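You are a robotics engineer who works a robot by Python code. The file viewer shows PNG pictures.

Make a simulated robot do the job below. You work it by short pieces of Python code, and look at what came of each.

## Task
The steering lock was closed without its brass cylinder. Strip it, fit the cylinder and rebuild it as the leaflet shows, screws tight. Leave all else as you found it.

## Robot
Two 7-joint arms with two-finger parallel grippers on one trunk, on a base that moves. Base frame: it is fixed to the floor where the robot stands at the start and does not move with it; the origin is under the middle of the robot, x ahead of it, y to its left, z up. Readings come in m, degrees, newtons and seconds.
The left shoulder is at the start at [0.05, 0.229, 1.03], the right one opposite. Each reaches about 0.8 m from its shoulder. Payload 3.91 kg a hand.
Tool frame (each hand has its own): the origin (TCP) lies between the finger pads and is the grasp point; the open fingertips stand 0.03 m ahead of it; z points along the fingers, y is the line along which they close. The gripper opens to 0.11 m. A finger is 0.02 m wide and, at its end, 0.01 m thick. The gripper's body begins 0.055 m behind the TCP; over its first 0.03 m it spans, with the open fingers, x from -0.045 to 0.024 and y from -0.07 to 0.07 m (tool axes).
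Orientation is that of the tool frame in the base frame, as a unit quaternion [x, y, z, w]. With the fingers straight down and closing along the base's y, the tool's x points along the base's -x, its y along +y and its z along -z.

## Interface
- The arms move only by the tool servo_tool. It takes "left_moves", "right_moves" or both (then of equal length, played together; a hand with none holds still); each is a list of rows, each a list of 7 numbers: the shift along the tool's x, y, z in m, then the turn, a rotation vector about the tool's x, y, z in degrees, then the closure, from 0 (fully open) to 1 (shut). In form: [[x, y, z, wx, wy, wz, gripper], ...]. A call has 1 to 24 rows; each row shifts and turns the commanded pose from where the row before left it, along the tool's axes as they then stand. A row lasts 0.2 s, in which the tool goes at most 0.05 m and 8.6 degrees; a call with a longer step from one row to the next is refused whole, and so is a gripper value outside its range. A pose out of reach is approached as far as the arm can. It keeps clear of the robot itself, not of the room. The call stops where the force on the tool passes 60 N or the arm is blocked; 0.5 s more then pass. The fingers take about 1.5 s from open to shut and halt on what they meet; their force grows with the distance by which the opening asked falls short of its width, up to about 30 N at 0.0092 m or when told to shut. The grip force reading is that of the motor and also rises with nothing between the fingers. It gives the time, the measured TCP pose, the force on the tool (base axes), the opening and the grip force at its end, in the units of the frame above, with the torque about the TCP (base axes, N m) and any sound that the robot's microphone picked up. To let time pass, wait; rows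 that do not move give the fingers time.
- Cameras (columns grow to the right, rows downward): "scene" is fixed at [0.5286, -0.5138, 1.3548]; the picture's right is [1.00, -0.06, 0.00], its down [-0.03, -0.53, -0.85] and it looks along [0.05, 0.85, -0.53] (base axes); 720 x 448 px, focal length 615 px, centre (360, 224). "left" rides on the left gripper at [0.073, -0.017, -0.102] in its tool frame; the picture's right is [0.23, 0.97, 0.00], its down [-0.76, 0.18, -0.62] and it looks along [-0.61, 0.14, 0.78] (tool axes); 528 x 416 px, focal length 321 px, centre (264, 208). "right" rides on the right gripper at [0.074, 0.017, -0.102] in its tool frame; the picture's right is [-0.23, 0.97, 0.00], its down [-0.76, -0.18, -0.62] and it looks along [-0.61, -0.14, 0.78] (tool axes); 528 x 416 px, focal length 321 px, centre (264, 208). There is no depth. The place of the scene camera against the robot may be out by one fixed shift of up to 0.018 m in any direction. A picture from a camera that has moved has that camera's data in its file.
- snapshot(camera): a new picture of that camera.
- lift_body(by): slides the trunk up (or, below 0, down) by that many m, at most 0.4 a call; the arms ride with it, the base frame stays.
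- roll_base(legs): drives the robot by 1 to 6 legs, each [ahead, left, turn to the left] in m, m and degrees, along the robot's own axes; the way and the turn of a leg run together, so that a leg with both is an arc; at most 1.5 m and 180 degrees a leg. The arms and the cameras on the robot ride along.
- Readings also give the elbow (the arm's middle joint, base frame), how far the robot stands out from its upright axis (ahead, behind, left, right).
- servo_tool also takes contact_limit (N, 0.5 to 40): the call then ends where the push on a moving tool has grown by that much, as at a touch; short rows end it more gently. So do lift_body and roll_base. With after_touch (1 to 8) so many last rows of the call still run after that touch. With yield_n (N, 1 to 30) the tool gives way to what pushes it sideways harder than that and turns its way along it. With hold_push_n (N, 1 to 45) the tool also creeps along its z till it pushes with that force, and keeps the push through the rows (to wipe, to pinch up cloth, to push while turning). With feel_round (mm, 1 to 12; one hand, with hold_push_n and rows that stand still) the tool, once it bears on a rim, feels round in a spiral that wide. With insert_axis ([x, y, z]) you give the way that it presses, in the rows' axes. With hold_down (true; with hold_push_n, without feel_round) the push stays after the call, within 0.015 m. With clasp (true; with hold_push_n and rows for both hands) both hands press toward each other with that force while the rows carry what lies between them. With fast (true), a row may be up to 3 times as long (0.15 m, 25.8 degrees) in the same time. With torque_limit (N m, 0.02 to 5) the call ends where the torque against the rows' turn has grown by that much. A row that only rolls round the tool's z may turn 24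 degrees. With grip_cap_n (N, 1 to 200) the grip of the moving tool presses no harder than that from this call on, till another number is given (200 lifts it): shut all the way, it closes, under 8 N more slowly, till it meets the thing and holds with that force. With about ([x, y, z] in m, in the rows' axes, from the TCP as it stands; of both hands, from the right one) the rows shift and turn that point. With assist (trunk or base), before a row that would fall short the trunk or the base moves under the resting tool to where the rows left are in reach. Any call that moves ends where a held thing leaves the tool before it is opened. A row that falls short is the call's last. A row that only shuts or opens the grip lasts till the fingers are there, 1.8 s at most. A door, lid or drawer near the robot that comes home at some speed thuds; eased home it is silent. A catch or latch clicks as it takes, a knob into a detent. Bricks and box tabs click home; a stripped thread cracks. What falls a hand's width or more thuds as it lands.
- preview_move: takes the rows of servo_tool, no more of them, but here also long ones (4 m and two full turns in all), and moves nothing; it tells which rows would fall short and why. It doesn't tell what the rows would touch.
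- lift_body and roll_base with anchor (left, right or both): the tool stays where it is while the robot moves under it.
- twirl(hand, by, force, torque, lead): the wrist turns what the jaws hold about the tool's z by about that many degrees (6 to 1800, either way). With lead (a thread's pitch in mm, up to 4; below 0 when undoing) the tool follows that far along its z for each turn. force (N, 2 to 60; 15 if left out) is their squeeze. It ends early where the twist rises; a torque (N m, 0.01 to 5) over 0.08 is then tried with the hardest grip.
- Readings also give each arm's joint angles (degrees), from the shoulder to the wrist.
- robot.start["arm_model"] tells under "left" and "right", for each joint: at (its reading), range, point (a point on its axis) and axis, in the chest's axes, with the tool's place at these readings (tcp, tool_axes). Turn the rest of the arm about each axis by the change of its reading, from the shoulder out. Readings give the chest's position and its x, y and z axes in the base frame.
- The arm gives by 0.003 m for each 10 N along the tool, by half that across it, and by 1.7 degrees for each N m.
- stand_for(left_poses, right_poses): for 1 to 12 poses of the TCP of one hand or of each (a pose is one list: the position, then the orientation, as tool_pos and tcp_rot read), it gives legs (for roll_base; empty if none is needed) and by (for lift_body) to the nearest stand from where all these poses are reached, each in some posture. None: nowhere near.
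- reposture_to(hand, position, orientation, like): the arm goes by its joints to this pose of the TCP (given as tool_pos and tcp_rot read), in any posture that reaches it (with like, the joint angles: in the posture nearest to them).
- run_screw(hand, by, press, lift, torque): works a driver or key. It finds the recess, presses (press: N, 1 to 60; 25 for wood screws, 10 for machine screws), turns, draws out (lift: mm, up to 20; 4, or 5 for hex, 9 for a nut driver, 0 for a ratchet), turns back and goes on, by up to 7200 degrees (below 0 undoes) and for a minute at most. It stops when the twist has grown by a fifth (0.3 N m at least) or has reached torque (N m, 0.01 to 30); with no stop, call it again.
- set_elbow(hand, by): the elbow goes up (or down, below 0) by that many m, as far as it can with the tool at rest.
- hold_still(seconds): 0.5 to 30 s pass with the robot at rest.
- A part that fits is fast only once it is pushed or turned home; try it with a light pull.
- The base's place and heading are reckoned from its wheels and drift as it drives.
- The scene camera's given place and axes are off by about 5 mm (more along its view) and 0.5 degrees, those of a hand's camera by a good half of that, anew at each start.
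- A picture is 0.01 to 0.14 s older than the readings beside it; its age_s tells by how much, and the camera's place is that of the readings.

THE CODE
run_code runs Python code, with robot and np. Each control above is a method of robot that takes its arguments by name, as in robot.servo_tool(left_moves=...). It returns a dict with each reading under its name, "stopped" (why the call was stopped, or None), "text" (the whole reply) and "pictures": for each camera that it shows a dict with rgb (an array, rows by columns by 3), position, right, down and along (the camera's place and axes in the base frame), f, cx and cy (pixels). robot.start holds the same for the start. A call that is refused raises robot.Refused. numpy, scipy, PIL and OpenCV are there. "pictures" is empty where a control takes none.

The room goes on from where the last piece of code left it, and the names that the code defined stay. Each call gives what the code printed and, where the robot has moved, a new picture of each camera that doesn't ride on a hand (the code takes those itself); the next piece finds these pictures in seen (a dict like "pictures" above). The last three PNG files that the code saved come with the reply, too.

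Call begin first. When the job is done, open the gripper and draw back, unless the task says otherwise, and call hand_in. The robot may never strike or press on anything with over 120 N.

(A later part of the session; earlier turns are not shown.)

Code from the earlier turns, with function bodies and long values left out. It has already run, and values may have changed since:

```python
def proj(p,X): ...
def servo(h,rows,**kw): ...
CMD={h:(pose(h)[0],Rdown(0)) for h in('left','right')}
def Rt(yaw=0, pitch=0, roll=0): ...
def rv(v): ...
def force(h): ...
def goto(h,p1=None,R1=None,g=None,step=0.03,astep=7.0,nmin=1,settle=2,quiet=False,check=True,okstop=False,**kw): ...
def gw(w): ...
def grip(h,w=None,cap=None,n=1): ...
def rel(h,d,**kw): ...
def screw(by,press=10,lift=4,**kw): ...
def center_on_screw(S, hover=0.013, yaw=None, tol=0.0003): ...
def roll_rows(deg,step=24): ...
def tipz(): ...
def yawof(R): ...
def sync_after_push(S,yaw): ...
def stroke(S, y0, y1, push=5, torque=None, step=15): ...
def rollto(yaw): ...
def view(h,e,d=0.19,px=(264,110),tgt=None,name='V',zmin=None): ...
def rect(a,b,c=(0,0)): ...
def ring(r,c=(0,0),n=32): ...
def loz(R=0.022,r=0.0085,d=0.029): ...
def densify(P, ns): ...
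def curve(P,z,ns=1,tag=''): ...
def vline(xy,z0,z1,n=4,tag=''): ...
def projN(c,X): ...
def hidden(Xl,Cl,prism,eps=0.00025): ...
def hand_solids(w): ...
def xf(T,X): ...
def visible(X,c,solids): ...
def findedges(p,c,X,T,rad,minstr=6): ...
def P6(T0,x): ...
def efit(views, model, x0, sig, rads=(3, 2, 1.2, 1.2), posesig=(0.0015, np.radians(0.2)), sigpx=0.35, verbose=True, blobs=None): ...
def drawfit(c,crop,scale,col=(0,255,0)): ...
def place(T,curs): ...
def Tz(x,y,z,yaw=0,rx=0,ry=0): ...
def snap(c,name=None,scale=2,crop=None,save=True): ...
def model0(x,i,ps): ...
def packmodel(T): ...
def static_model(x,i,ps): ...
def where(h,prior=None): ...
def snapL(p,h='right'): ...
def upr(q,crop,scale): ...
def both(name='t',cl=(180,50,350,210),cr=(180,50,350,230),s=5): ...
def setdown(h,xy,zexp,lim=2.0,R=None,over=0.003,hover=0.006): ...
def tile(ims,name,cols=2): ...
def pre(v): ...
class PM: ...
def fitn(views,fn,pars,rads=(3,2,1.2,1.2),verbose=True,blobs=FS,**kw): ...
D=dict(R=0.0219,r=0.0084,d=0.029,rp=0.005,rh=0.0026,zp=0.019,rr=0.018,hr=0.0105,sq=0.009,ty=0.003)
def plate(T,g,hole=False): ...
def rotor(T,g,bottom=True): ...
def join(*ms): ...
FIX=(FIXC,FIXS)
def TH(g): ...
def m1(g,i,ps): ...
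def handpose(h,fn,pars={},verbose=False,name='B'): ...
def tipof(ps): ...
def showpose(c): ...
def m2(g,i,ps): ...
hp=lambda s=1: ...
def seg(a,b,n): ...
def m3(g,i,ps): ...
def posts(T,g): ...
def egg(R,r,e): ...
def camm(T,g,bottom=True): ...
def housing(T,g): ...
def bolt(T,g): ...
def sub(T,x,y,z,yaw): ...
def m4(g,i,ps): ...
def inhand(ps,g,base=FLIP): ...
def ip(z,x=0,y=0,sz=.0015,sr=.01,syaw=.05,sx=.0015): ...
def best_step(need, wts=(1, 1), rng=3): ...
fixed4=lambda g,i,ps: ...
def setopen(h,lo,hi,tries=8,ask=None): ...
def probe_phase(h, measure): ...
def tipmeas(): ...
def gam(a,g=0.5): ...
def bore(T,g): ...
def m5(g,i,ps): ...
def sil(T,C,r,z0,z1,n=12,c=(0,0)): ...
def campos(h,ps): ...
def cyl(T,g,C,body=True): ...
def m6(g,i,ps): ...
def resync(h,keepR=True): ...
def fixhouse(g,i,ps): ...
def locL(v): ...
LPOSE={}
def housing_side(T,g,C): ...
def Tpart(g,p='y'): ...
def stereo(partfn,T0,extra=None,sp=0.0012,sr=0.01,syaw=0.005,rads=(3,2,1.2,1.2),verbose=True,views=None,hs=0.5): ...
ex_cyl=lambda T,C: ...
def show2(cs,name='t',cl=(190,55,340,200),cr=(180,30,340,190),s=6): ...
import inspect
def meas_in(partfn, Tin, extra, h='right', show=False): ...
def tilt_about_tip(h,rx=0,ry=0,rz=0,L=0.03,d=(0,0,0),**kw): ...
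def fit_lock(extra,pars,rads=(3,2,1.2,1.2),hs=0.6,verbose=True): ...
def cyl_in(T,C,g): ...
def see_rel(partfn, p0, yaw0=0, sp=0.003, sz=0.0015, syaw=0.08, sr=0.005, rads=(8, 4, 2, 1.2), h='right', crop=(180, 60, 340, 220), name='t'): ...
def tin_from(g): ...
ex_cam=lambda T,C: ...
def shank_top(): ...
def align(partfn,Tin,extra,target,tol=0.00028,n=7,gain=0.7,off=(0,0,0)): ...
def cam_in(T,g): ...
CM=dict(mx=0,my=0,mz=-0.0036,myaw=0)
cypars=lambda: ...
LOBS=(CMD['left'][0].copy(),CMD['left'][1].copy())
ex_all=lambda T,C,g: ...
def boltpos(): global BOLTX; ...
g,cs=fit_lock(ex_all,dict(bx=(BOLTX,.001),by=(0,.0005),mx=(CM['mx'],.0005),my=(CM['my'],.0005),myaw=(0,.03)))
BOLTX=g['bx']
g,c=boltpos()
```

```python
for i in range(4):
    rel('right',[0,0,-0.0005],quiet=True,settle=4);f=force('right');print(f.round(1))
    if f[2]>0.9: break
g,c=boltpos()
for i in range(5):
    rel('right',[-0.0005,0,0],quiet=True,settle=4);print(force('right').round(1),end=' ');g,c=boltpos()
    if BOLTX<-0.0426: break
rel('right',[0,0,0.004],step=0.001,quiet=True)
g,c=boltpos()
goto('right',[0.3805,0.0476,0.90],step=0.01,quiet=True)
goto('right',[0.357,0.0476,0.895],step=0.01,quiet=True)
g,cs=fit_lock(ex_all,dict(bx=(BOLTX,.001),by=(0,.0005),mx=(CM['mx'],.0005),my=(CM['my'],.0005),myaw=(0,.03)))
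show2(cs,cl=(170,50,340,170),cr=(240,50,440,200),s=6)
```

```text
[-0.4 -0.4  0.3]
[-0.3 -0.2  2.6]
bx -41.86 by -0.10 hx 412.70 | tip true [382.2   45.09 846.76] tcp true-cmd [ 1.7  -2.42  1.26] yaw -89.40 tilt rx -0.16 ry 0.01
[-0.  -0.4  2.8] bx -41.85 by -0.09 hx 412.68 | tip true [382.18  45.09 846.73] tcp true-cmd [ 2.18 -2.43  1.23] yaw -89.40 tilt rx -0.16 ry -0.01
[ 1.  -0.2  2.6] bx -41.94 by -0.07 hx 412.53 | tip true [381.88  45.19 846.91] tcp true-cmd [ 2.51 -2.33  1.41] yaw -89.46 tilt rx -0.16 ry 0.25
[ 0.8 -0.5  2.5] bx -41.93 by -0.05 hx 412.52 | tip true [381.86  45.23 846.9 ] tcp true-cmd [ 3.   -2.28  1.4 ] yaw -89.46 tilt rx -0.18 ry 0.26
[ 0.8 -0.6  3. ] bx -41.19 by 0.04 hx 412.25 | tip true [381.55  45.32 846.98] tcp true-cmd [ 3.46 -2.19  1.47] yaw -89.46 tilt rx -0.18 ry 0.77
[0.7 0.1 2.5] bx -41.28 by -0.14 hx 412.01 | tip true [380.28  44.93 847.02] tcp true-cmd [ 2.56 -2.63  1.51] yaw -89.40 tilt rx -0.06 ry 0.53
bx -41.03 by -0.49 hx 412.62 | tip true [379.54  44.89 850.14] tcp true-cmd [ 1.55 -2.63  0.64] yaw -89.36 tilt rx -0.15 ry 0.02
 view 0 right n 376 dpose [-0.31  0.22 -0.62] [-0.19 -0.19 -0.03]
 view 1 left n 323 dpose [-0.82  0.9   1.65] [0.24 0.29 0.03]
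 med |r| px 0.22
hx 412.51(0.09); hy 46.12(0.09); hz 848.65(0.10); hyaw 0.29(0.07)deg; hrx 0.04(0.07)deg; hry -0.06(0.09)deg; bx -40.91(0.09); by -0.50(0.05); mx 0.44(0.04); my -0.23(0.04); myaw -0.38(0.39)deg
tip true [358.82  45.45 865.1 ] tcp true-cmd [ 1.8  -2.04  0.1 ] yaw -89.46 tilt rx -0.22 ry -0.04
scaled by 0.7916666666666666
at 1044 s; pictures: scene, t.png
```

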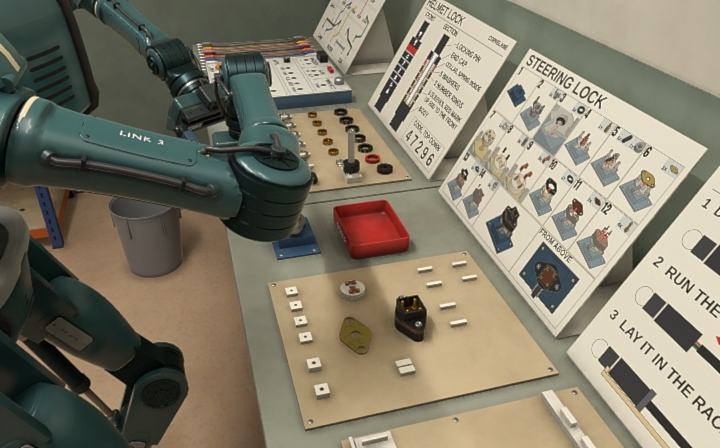

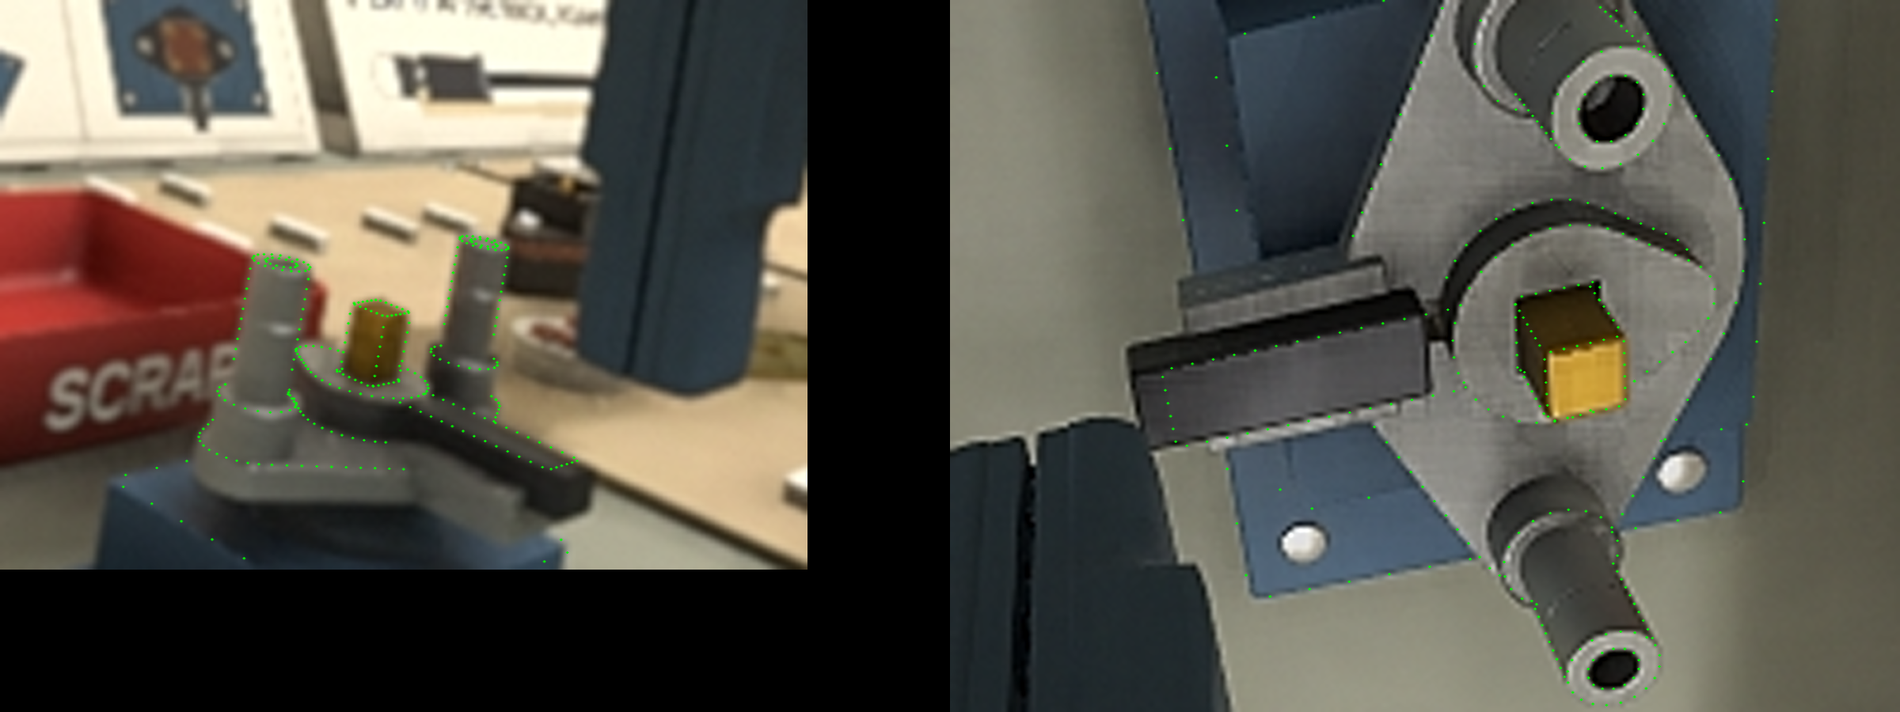

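```python
BOLTX=-0.0447
g,c=boltpos();g,c=boltpos()
goto('right',[0.351,0.0478,0.885],step=0.01,quiet=True)
goto('right',[0.351,0.0478,0.866],step=0.003,quiet=True,contact_limit=2.5)
g,c=boltpos()
def tipu(c): return (c['pose'][0]+c['pose'][1]@[0,0,0.03])[0]
for i in range(16):
    est=tipu(c)+0.01015-g['hx']     # where the finger's back stands, from the lock's centre
    print('finger back %.2f'%(est*1e3))
    if est>-0.0440: break
    r=rel('right',[0.0012 if est<-0.047 else 0.0004,0,0],step=0.0004,contact_limit=2,quiet=True,okstop=True);g,c=boltpos()
    if r['stopped']: break
tile([drawfit(c,(200,60,420,220),6)],'t',cols=1)
```

```text
bx -44.36 by -0.46 hx 412.56 | tip true [358.86  45.45 865.43] tcp true-cmd [ 1.87 -2.07  0.43] yaw -89.46 tilt rx -0.14 ry 0.03
bx -44.36 by -0.46 hx 412.57 | tip true [358.87  45.45 865.46] tcp true-cmd [ 1.88 -2.08  0.46] yaw -89.47 tilt rx -0.13 ry 0.03
bx -44.35 by -0.41 hx 412.37 | tip true [353.    44.96 836.29] tcp true-cmd [ 1.96 -2.73  0.29] yaw -89.45 tilt rx -0.22 ry -0.08
finger back -49.21
bx -44.35 by -0.44 hx 412.37 | tip true [353.97  44.73 836.5 ] tcp true-cmd [ 1.74 -2.97  0.5 ] yaw -89.46 tilt rx -0.19 ry -0.06
finger back -48.25
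bx -44.38 by -0.50 hx 412.39 | tip true [355.    44.42 836.47] tcp true-cmd [ 1.57 -3.27  0.47] yaw -89.46 tilt rx -0.20 ry -0.06
finger back -47.24
bx -44.33 by -0.53 hx 412.43 | tip true [356.22  45.17 836.63] tcp true-cmd [ 1.6  -2.54  0.63] yaw -89.47 tilt rx -0.17 ry -0.04
finger back -46.06
bx -44.36 by -0.54 hx 412.44 | tip true [356.22  45.13 836.57] tcp true-cmd [ 1.21 -2.58  0.57] yaw -89.49 tilt rx -0.17 ry -0.03
finger back -46.07
bx -44.15 by -0.46 hx 412.43 | tip true [357.2   44.84 836.57] tcp true-cmd [ 1.78 -2.87  0.57] yaw -89.49 tilt rx -0.17 ry -0.03
finger back -45.08
bx -44.28 by -0.53 hx 412.45 | tip true [357.49  45.84 836.69] tcp true-cmd [ 1.68 -1.86  0.69] yaw -89.47 tilt rx -0.20 ry -0.02
finger back -44.81
bx -44.27 by -0.53 hx 412.45 | tip true [357.47  45.8  836.65] tcp true-cmd [ 1.26 -1.9   0.65] yaw -89.48 tilt rx -0.20 ry -0.02
finger back -44.83
bx -44.02 by -0.42 hx 412.44 | tip true [358.47  45.54 836.67] tcp true-cmd [ 1.86 -2.17  0.67] yaw -89.50 tilt rx -0.18 ry -0.02
finger back -43.82
at 1055 s; pictures: scene, t.png
```

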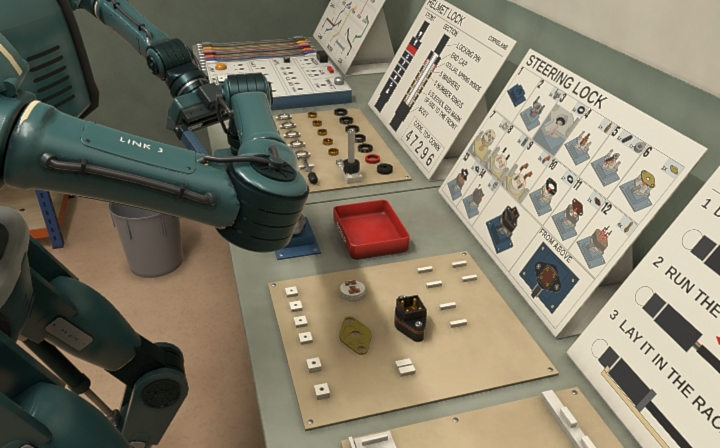

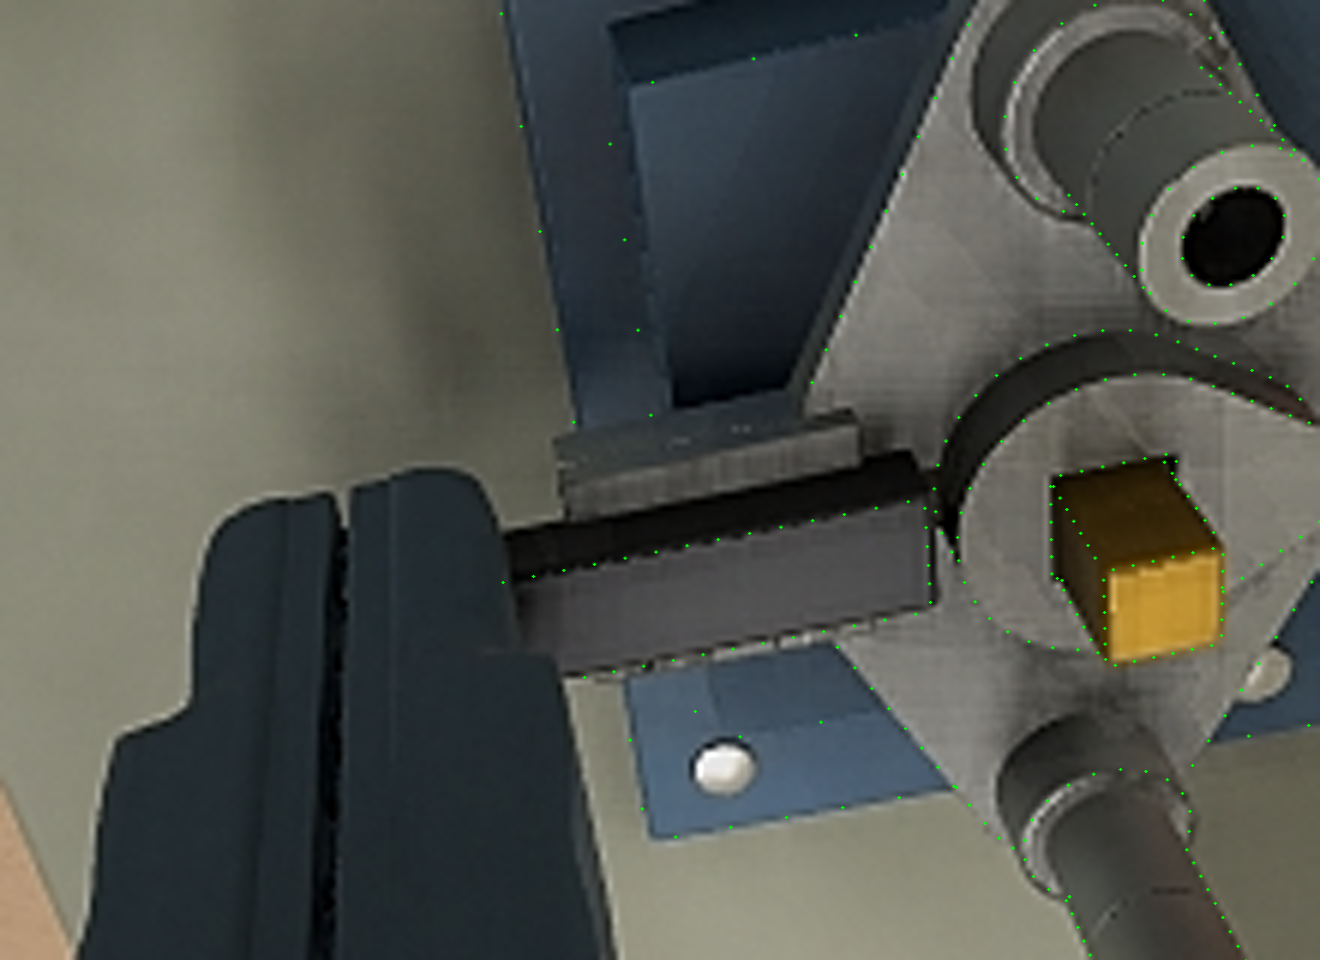

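```python
rel('right',[-0.006,0,0],step=0.002,quiet=True)
rel('right',[0,0,0.025],step=0.01,quiet=True)
BOLTX=-0.0434
g,cs=fit_lock(ex_all,dict(bx=(BOLTX,.001),by=(0,.0005),mx=(CM['mx'],.0005),my=(CM['my'],.0005),myaw=(0,.03)))
BOLTX=g['bx']
show2(cs,cl=(170,50,340,170),cr=(240,50,440,200),s=6)
```

```text
view 0 right n 380 dpose [-0.25  0.21 -0.8 ] [-0.23 -0.22 -0.03]
 view 1 left n 323 dpose [-0.79  0.76  1.63] [0.22 0.34 0.08]
 med |r| px 0.23
hx 412.48(0.09); hy 46.19(0.09); hz 848.78(0.10); hyaw 0.35(0.06)deg; hrx -0.02(0.07)deg; hry -0.06(0.09)deg; bx -43.47(0.07); by -0.49(0.05); mx 0.45(0.04); my -0.25(0.04); myaw -0.38(0.38)deg
tip true [353.1   45.28 860.15] tcp true-cmd [ 2.45 -2.41 -0.85] yaw -89.44 tilt rx -0.22 ry -0.09
scaled by 0.7916666666666666
at 1058 s; pictures: scene, t.png
```

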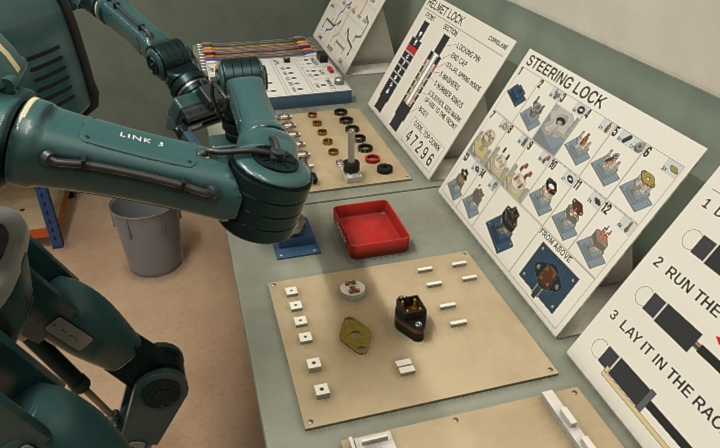

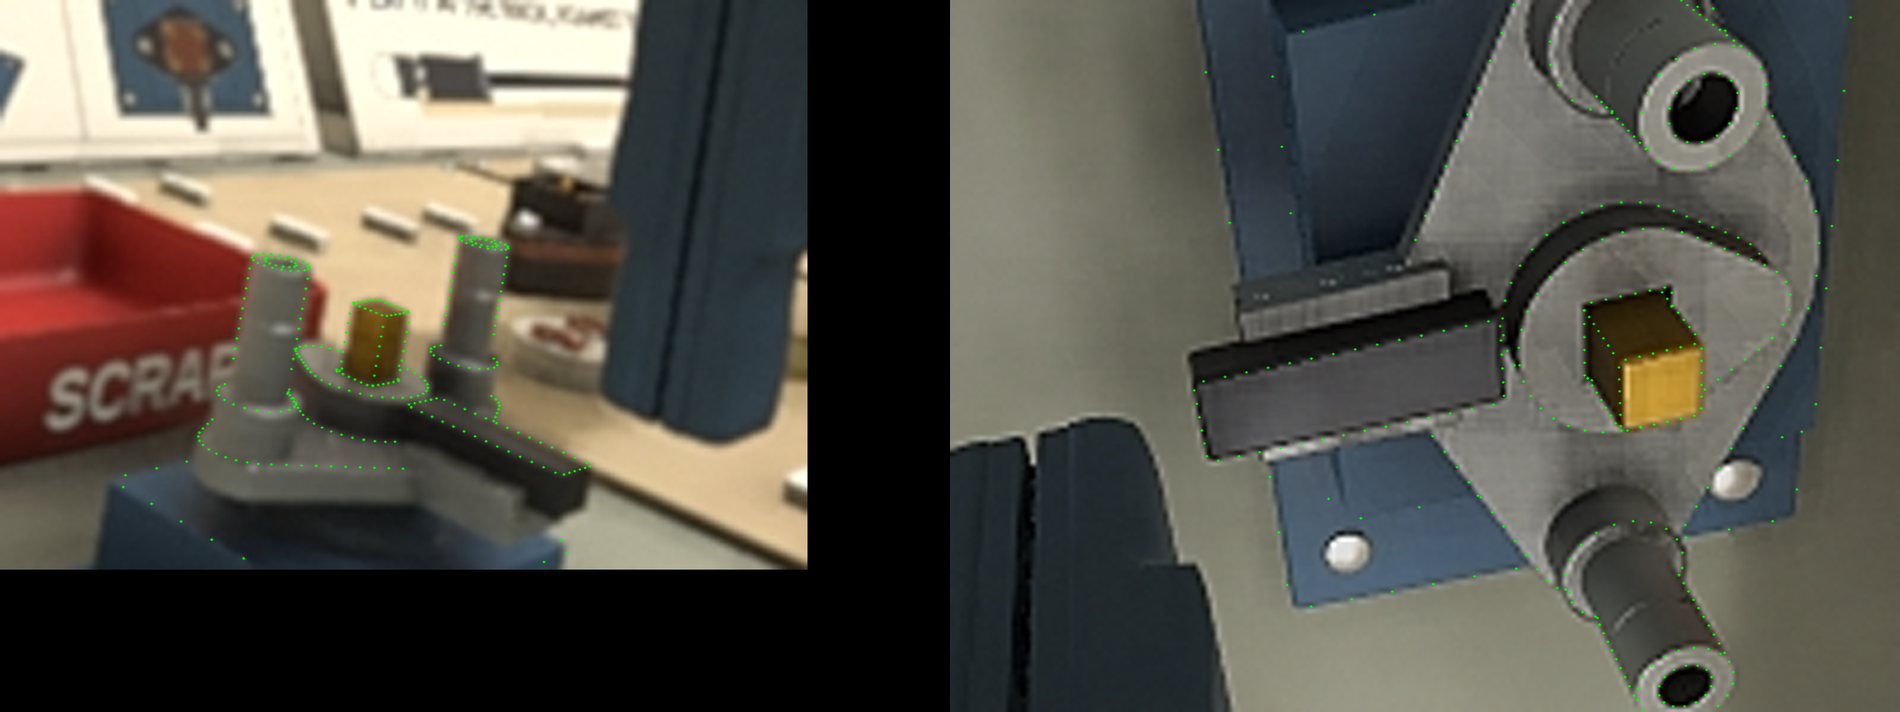

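```python
for k in CM: CM[k]=g.get(k,CM[k])
goto('right',[0.352,0.0476,0.93],step=0.02,quiet=True)
goto('right',[0.45,-0.215,0.93],Rt(-88.5),g=gw(0.056),quiet=True)
goto('left',LOBS[0],LOBS[1],step=0.015);LPOSE.clear()
goto('right',[0.4505,-0.214,0.86],step=0.015)
g,c=see_rel(lambda T,C:plate(T,{},hole=True),[0.4517,-0.215,0.806],1,crop=(160,10,370,230),rads=(10,5,2,1.2))
```

```text
left at [0.3544 0.1321 0.9065] err [-0.   0.9  0.1] deg [-0.16 -0.14  0.13] F [ 0.5 -0.1 -0.5] open 0.1104 gf 0.1 J [46.8, 72.4, -80.4, 134.7, 43.6, -23.3, 17.1] 
right at [ 0.4521 -0.2153  0.8602] err [ 1.6 -1.3  0.2] deg [0.18 0.15 0.11] F [ 0.   0.2 -0.2] open 0.0559 gf 0.2 J [65.8, 47.2, -79.7, 100.7, -107.3, 85.4, -38.9] 
 view 0 right n 96 dpose [ 0. -0.  0.] [0. 0. 0.]
 med |r| px 0.1
qx 447.56(0.04); qy -212.89(0.09); qz 805.17(0.22); qyaw 0.51(0.11)deg; qrx -0.11(0.21)deg; qry -0.06(0.26)deg
at 1064 s; pictures: scene, t.png
```

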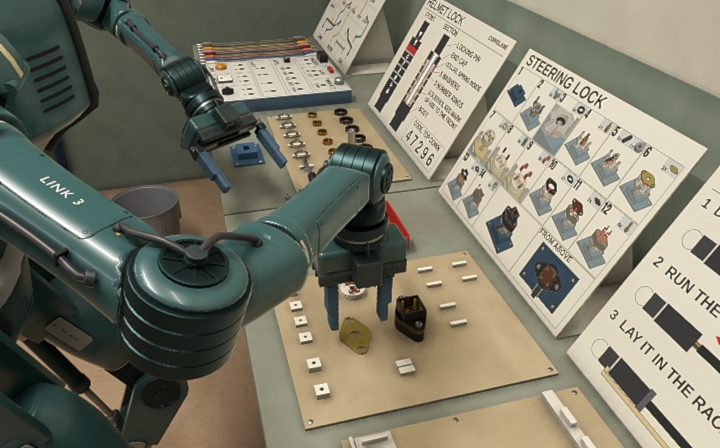

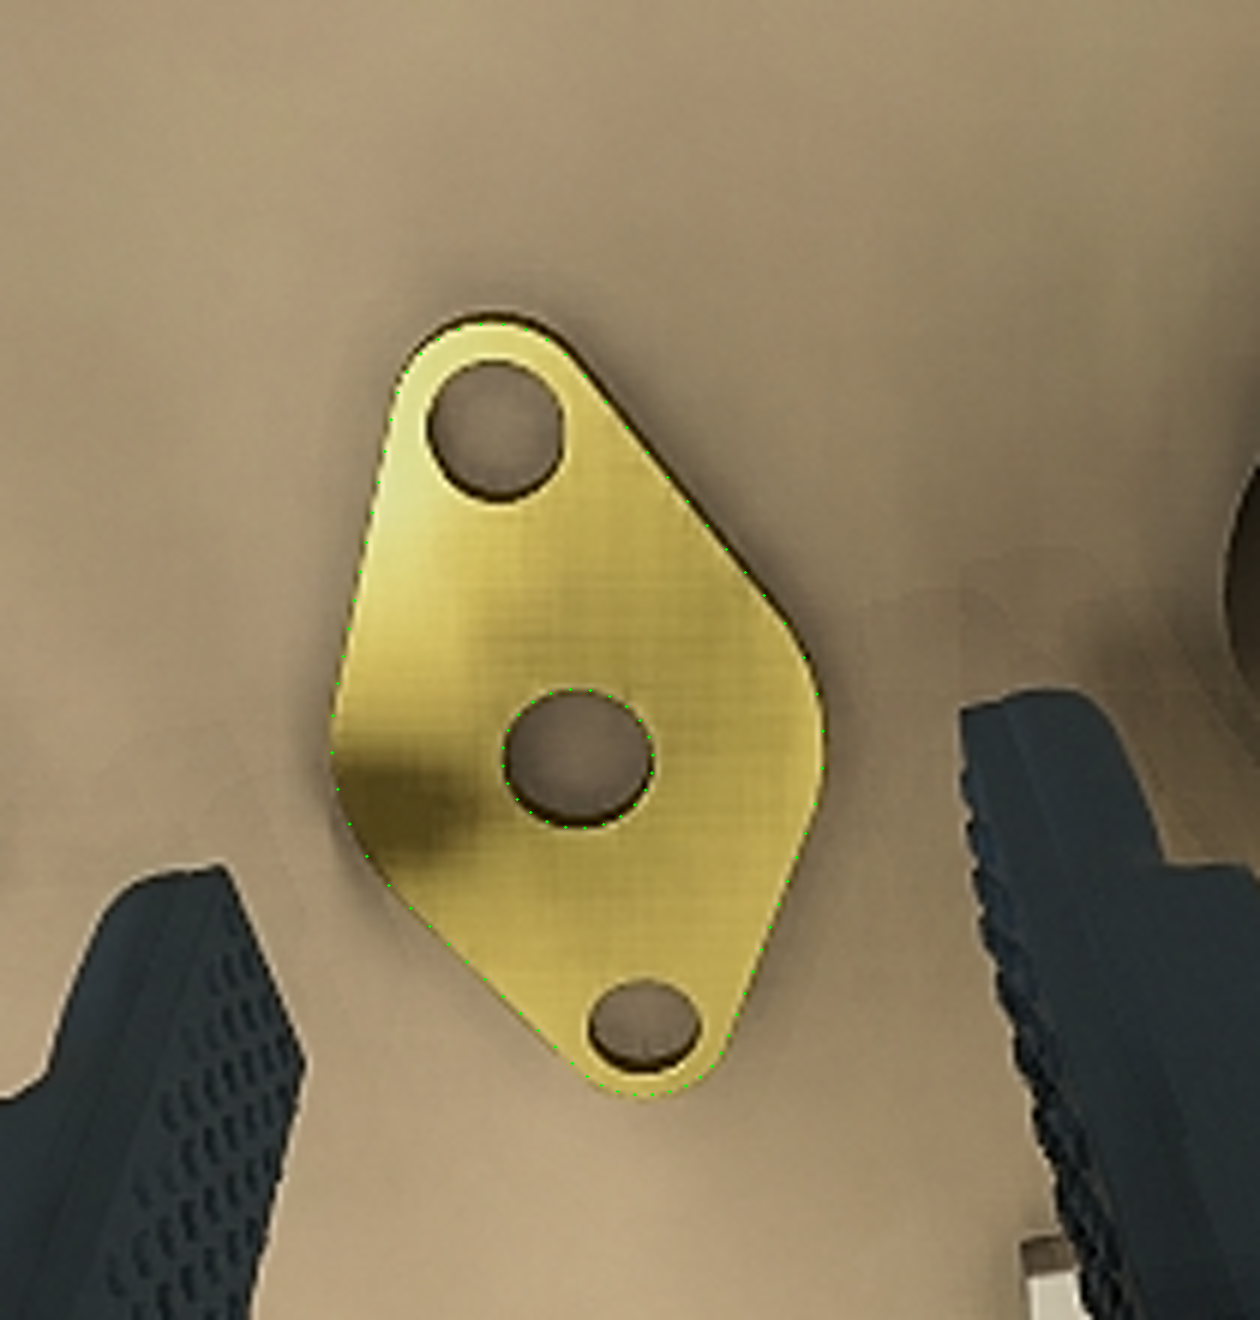

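```python
def plate2(T,g={}):
    gg={**D,**g};c,s=plate(T,g,hole=True)
    return c+place(T,[curve(ring(gg['ph'],(0,sg_*gg['d']),24),0) for sg_ in(-1,1)]),s
D['ph']=0.0055
goto('right',[g['qx'],g['qy'],0.842],Rt(-89.5),step=0.006)
v=snap('right','B',save=False);v['pose']=(CMD['right'][0].copy(),CMD['right'][1].copy())
g,cs=fitn([v],lambda g,i,ps:plate2(Tpart(g,'q'),dict(ph=g['ph'])),dict(qx=(g['qx'],.002),qy=(g['qy'],.002),qz=(g['qz'],.001),qyaw=(g['qyaw'],.02),qrx=(0,.005),qry=(0,.005),ph=(0.0055,.0005)),rads=(5,2,1.2),blobs=None,posesig=(1e-6,1e-6))
D['ph']=g['ph']
r=goto('right',[g['qx'],g['qy'],g['qz']+0.0290],step=0.001,contact_limit=1.5,okstop=True)
g,c=see_rel(lambda T,C:plate2(T),[g['qx'],g['qy'],g['qz']],np.degrees(g['qyaw']),crop=(160,10,370,250),rads=(5,2,1.2))
print((np.array([g['qx'],g['qy'],g['qz']])-CMD['right'][0])*1e3)
```

```text
right at [ 0.4495 -0.2133  0.8421] err [ 1.9 -0.4  0.1] deg [0.25 0.06 0.12] F [ 0.2  0.1 -0.1] open 0.0559 gf 0.2 J [63.9, 46.7, -80.5, 100.0, -109.0, 83.4, -37.7] 
 view 0 right n 144 dpose [-0.  0. -0.] [0. 0. 0.]
 med |r| px 0.11
qx 447.63(0.03); qy -213.68(0.09); qz 805.66(0.19); qyaw 0.38(0.07)deg; qrx -0.18(0.17)deg; qry -0.05(0.24)deg; ph 5.57(0.03)
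right at [ 0.4497 -0.215   0.8349] err [ 2.1 -1.3  0.2] deg [0.25 0.06 0.12] F [ 0.2 -0.1  0.2] open 0.0559 gf 0.1 J [63.3, 46.5, -80.8, 99.3, -109.6, 82.6, -38.0] 
 view 0 right n 143 dpose [ 0. -0.  0.] [ 0. -0. -0.]
 med |r| px 0.11
qx 447.31(0.03); qy -213.30(0.09); qz 805.45(0.18); qyaw 0.37(0.06)deg; qrx -0.30(0.17)deg; qry 0.11(0.23)deg
[ -0.3213   0.3788 -29.2108]
at 1067 s; pictures: scene, t.png
```

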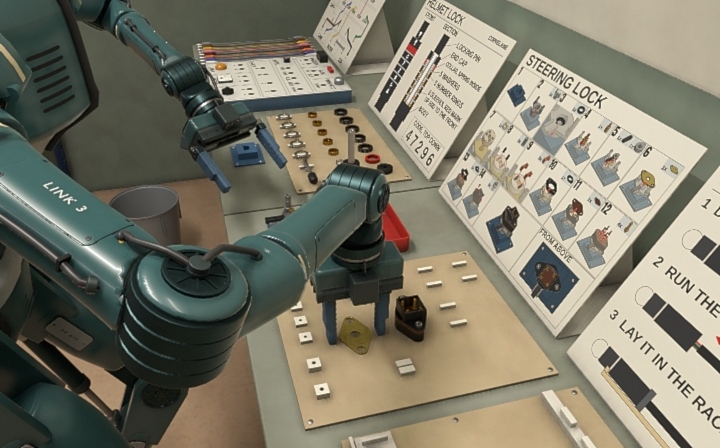

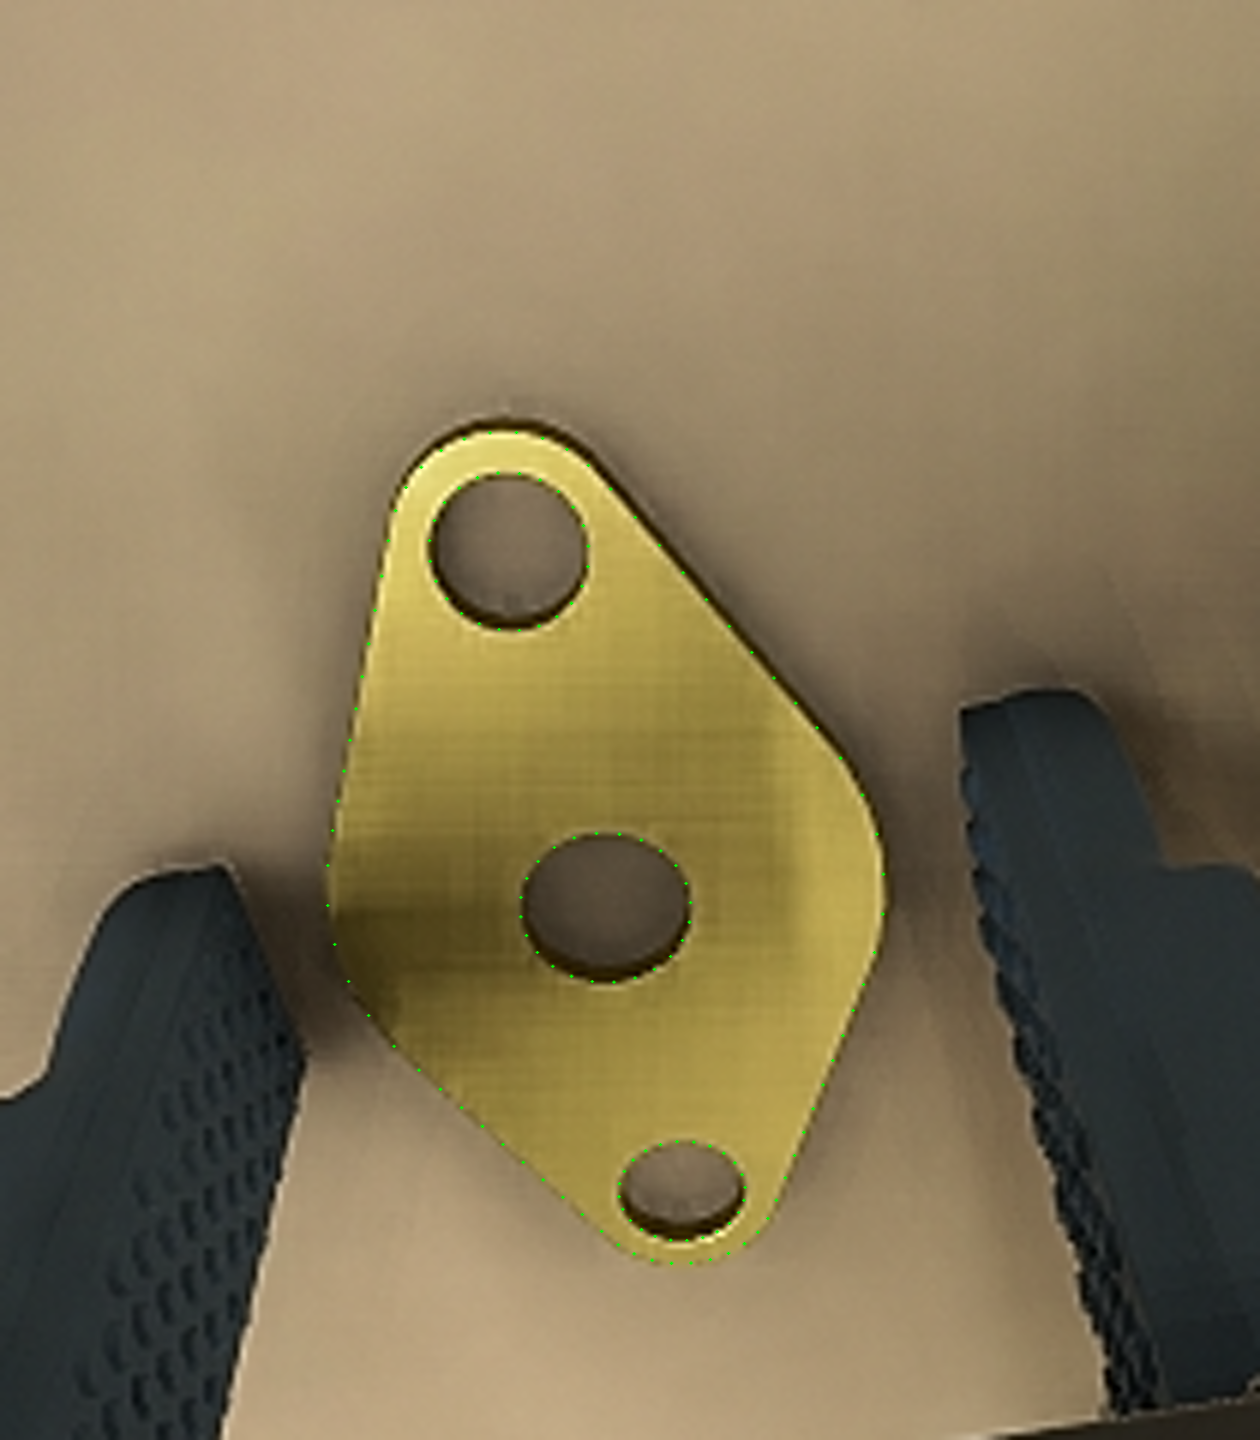

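```python
grip('right',None,cap=8,n=4)
rel('right',[0,0,0.004],step=0.002,quiet=True)
p,R=CMD['right']
g,c=see_rel(lambda T,C:plate2(T),p+[0,0.0004,-0.0292],0.4,rads=(4,2,1.2),sr=0.03,name=None);TPL=tin_from(g)
rel('right',[0,0,0.02],step=0.005)
p,R=CMD['right']
g,c=see_rel(lambda T,C:plate2(T),p+[0,0.0004,-0.0292],0.4,rads=(4,2,1.2),sr=0.03,crop=(160,10,370,250));TPL=tin_from(g)
```

```text
right grip: open 0.0432 gf 6.3 F [0.1 0.  0.3] M [0.0, 0.01, 0.01] pos [ 0.4475 -0.2144  0.8362] 
 view 0 right n 140 dpose [-0.  0. -0.] [ 0. -0. -0.]
 med |r| px 0.11
qx 447.69(0.03); qy -213.43(0.10); qz 809.64(0.21); qyaw 0.54(0.07)deg; qrx -0.29(0.21)deg; qry 0.52(0.37)deg
in hand [ 0.25  0.07 29.02]
right at [ 0.4488 -0.2145  0.8598] err [ 1.2 -0.8  1.1] deg [0.25 0.06 0.12] F [ 0.1  0.1 -0.3] open 0.0432 gf 6.3 J [65.3, 47.4, -79.5, 101.6, -107.7, 85.4, -37.3] 
 view 0 right n 140 dpose [0. 0. 0.] [ 0. -0. -0.]
 med |r| px 0.15
qx 447.62(0.04); qy -213.69(0.11); qz 829.14(0.23); qyaw 0.70(0.08)deg; qrx -0.91(0.23)deg; qry 0.39(0.39)deg
in hand [-0.01 -0.01 29.52]
at 1073 s; pictures: scene, t.png
```

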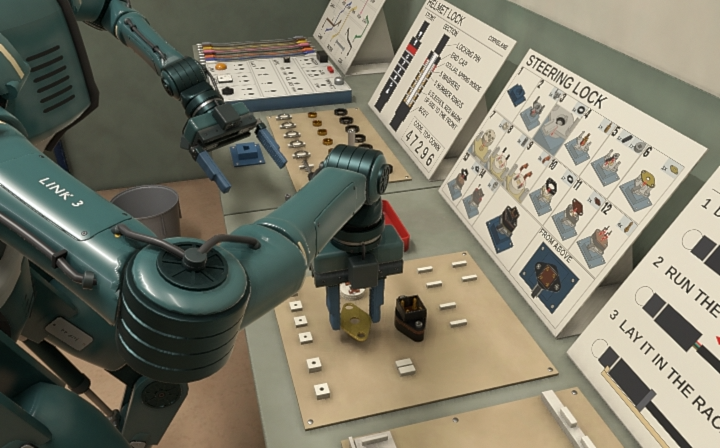

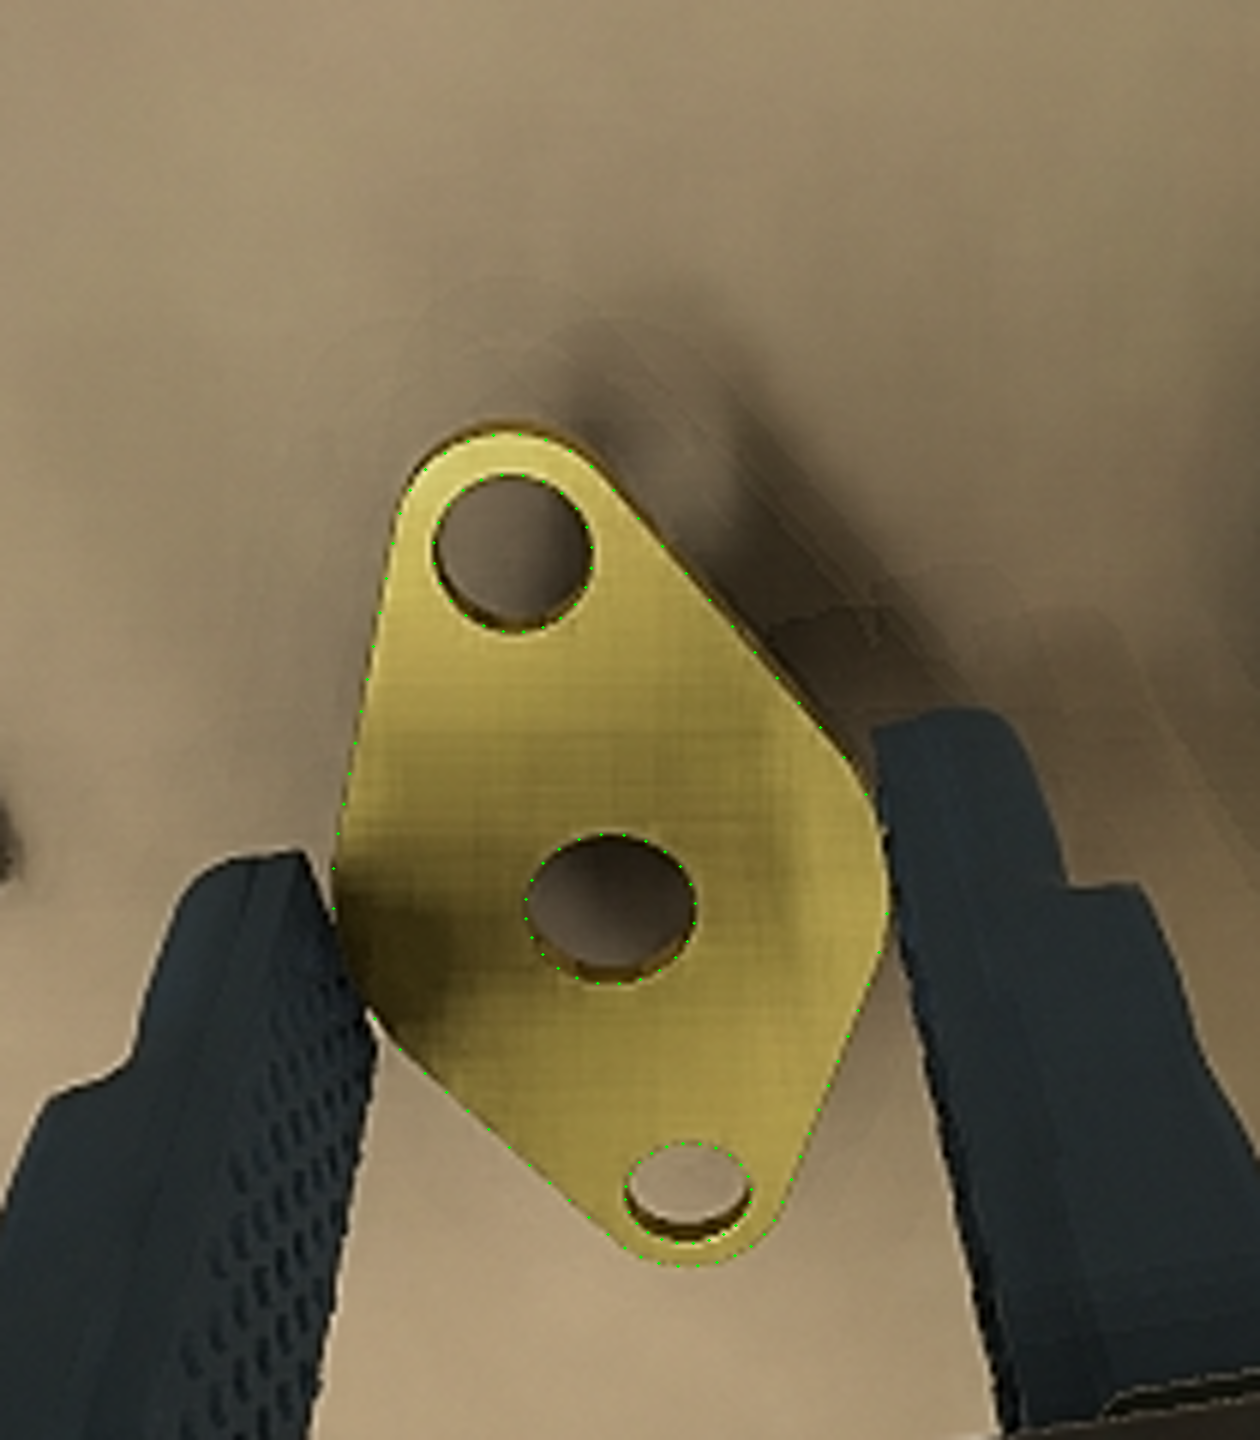

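```python
for i in range(3):
    servo('right',[[0,0,0,0,0,0,1.0]]*10)
    g,c=see_rel(lambda T,C:plate2(T),p+[0,0.0002,-0.0293],0.5,rads=(3,2,1.2),sr=0.03,name=None);TPL=tin_from(g)
    print([proj(c,Tpart(g,'q')[0]+Tpart(g,'q')[1]@[0,s*0.029,0]).round(2) for s in(-1,0,1)])
```

```text
view 0 right n 140 dpose [0. 0. 0.] [ 0. -0. -0.]
 med |r| px 0.16
qx 447.62(0.04); qy -213.68(0.11); qz 829.17(0.23); qyaw 0.68(0.08)deg; qrx -0.91(0.23)deg; qry 0.32(0.39)deg
in hand [ 0.   -0.01 29.49]
[array([274.73, 209.26]), array([261.75, 161.89]), array([245.44, 102.33])]
 view 0 right n 140 dpose [0. 0. 0.] [ 0. -0. -0.]
 med |r| px 0.15
qx 447.62(0.04); qy -213.69(0.11); qz 829.14(0.23); qyaw 0.70(0.08)deg; qrx -0.91(0.24)deg; qry 0.41(0.39)deg
in hand [-0.01 -0.01 29.52]
[array([274.75, 209.24]), array([261.76, 161.87]), array([245.43, 102.34])]
 view 0 right n 140 dpose [0. 0. 0.] [ 0. -0. -0.]
 med |r| px 0.15
qx 447.62(0.04); qy -213.69(0.11); qz 829.15(0.23); qyaw 0.69(0.08)deg; qrx -0.90(0.23)deg; qry 0.39(0.39)deg
in hand [-0.01 -0.01 29.51]
[array([274.74, 209.23]), array([261.76, 161.87]), array([245.43, 102.33])]
at 1079 s; pictures: scene
```

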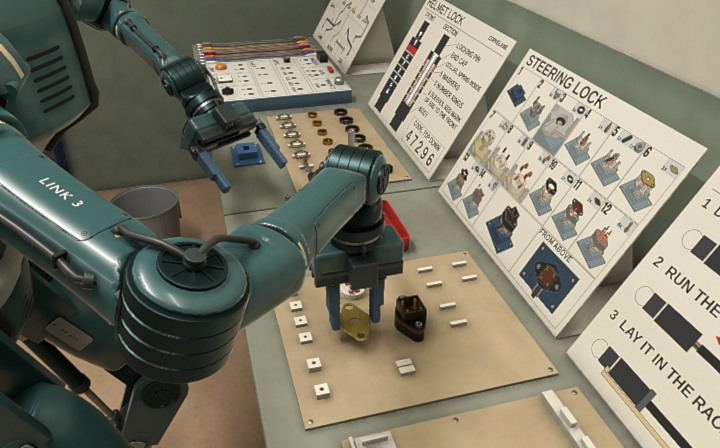

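```python
TPL=(np.array([0.0002,0.00005,0.0292]),CMD['right'][1].T@rv(np.radians([-0.3,0.1,0]))@rv([0,0,np.radians(0.55)]))
goto('right',[0.4476,-0.2137,0.925],step=0.012,quiet=True)
goto('right',[0.4107,0.0482,0.925],step=0.015,quiet=True)
goto('right',[0.4107,0.0482,0.9035],step=0.005)
ex_pl=lambda T,C:ex_all(T,C,{})
g,cs,Tin,relp,relr=stereo(lambda T,C:plate2(T),TPL,ex_pl,sp=0.0008,sr=0.015,syaw=0.01)
show2(cs,cl=(170,50,360,200),cr=(170,30,360,240),s=5)
```

```text
right at [0.4126 0.0478 0.9042] err [ 1.9 -0.4  0.7] deg [ 0.16 -0.02  0.12] F [-0.1 -0.2 -0.7] open 0.0432 gf 6.5 J [71.9, 6.7, -82.5, 89.2, -108.1, 94.7, -10.0] 
 view 0 right n 233 dpose [-0.19  0.3   0.27] [-0.19 -0.17 -0.02]
 view 1 left n 391 dpose [ 0.04 -0.59 -0.06] [ 0.14 -0.01  0.18]
 med |r| px 0.23
hx 412.71(0.09); hy 46.01(0.09); hz 848.87(0.09); hyaw 0.89(0.10)deg; hrx -0.03(0.08)deg; hry -0.01(0.09)deg; qx 413.19(0.14); qy 47.25(0.13); qz 875.38(0.12); qyaw 0.63(0.08)deg; qrx -0.56(0.11)deg; qry -1.39(0.19)deg
part vs housing mm [ 0.5   1.22 26.51] deg [-0.55 -1.38 -0.25] | in hand [ 0.23  0.03 29.14] [-0.06 -1.31 -0.02]
tip true [413.17  47.01 874.53] tcp true-cmd [ 2.37 -1.08  1.03] yaw -89.41 tilt rx -0.21 ry -0.18
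at 1086 s; pictures: scene, t.png
```

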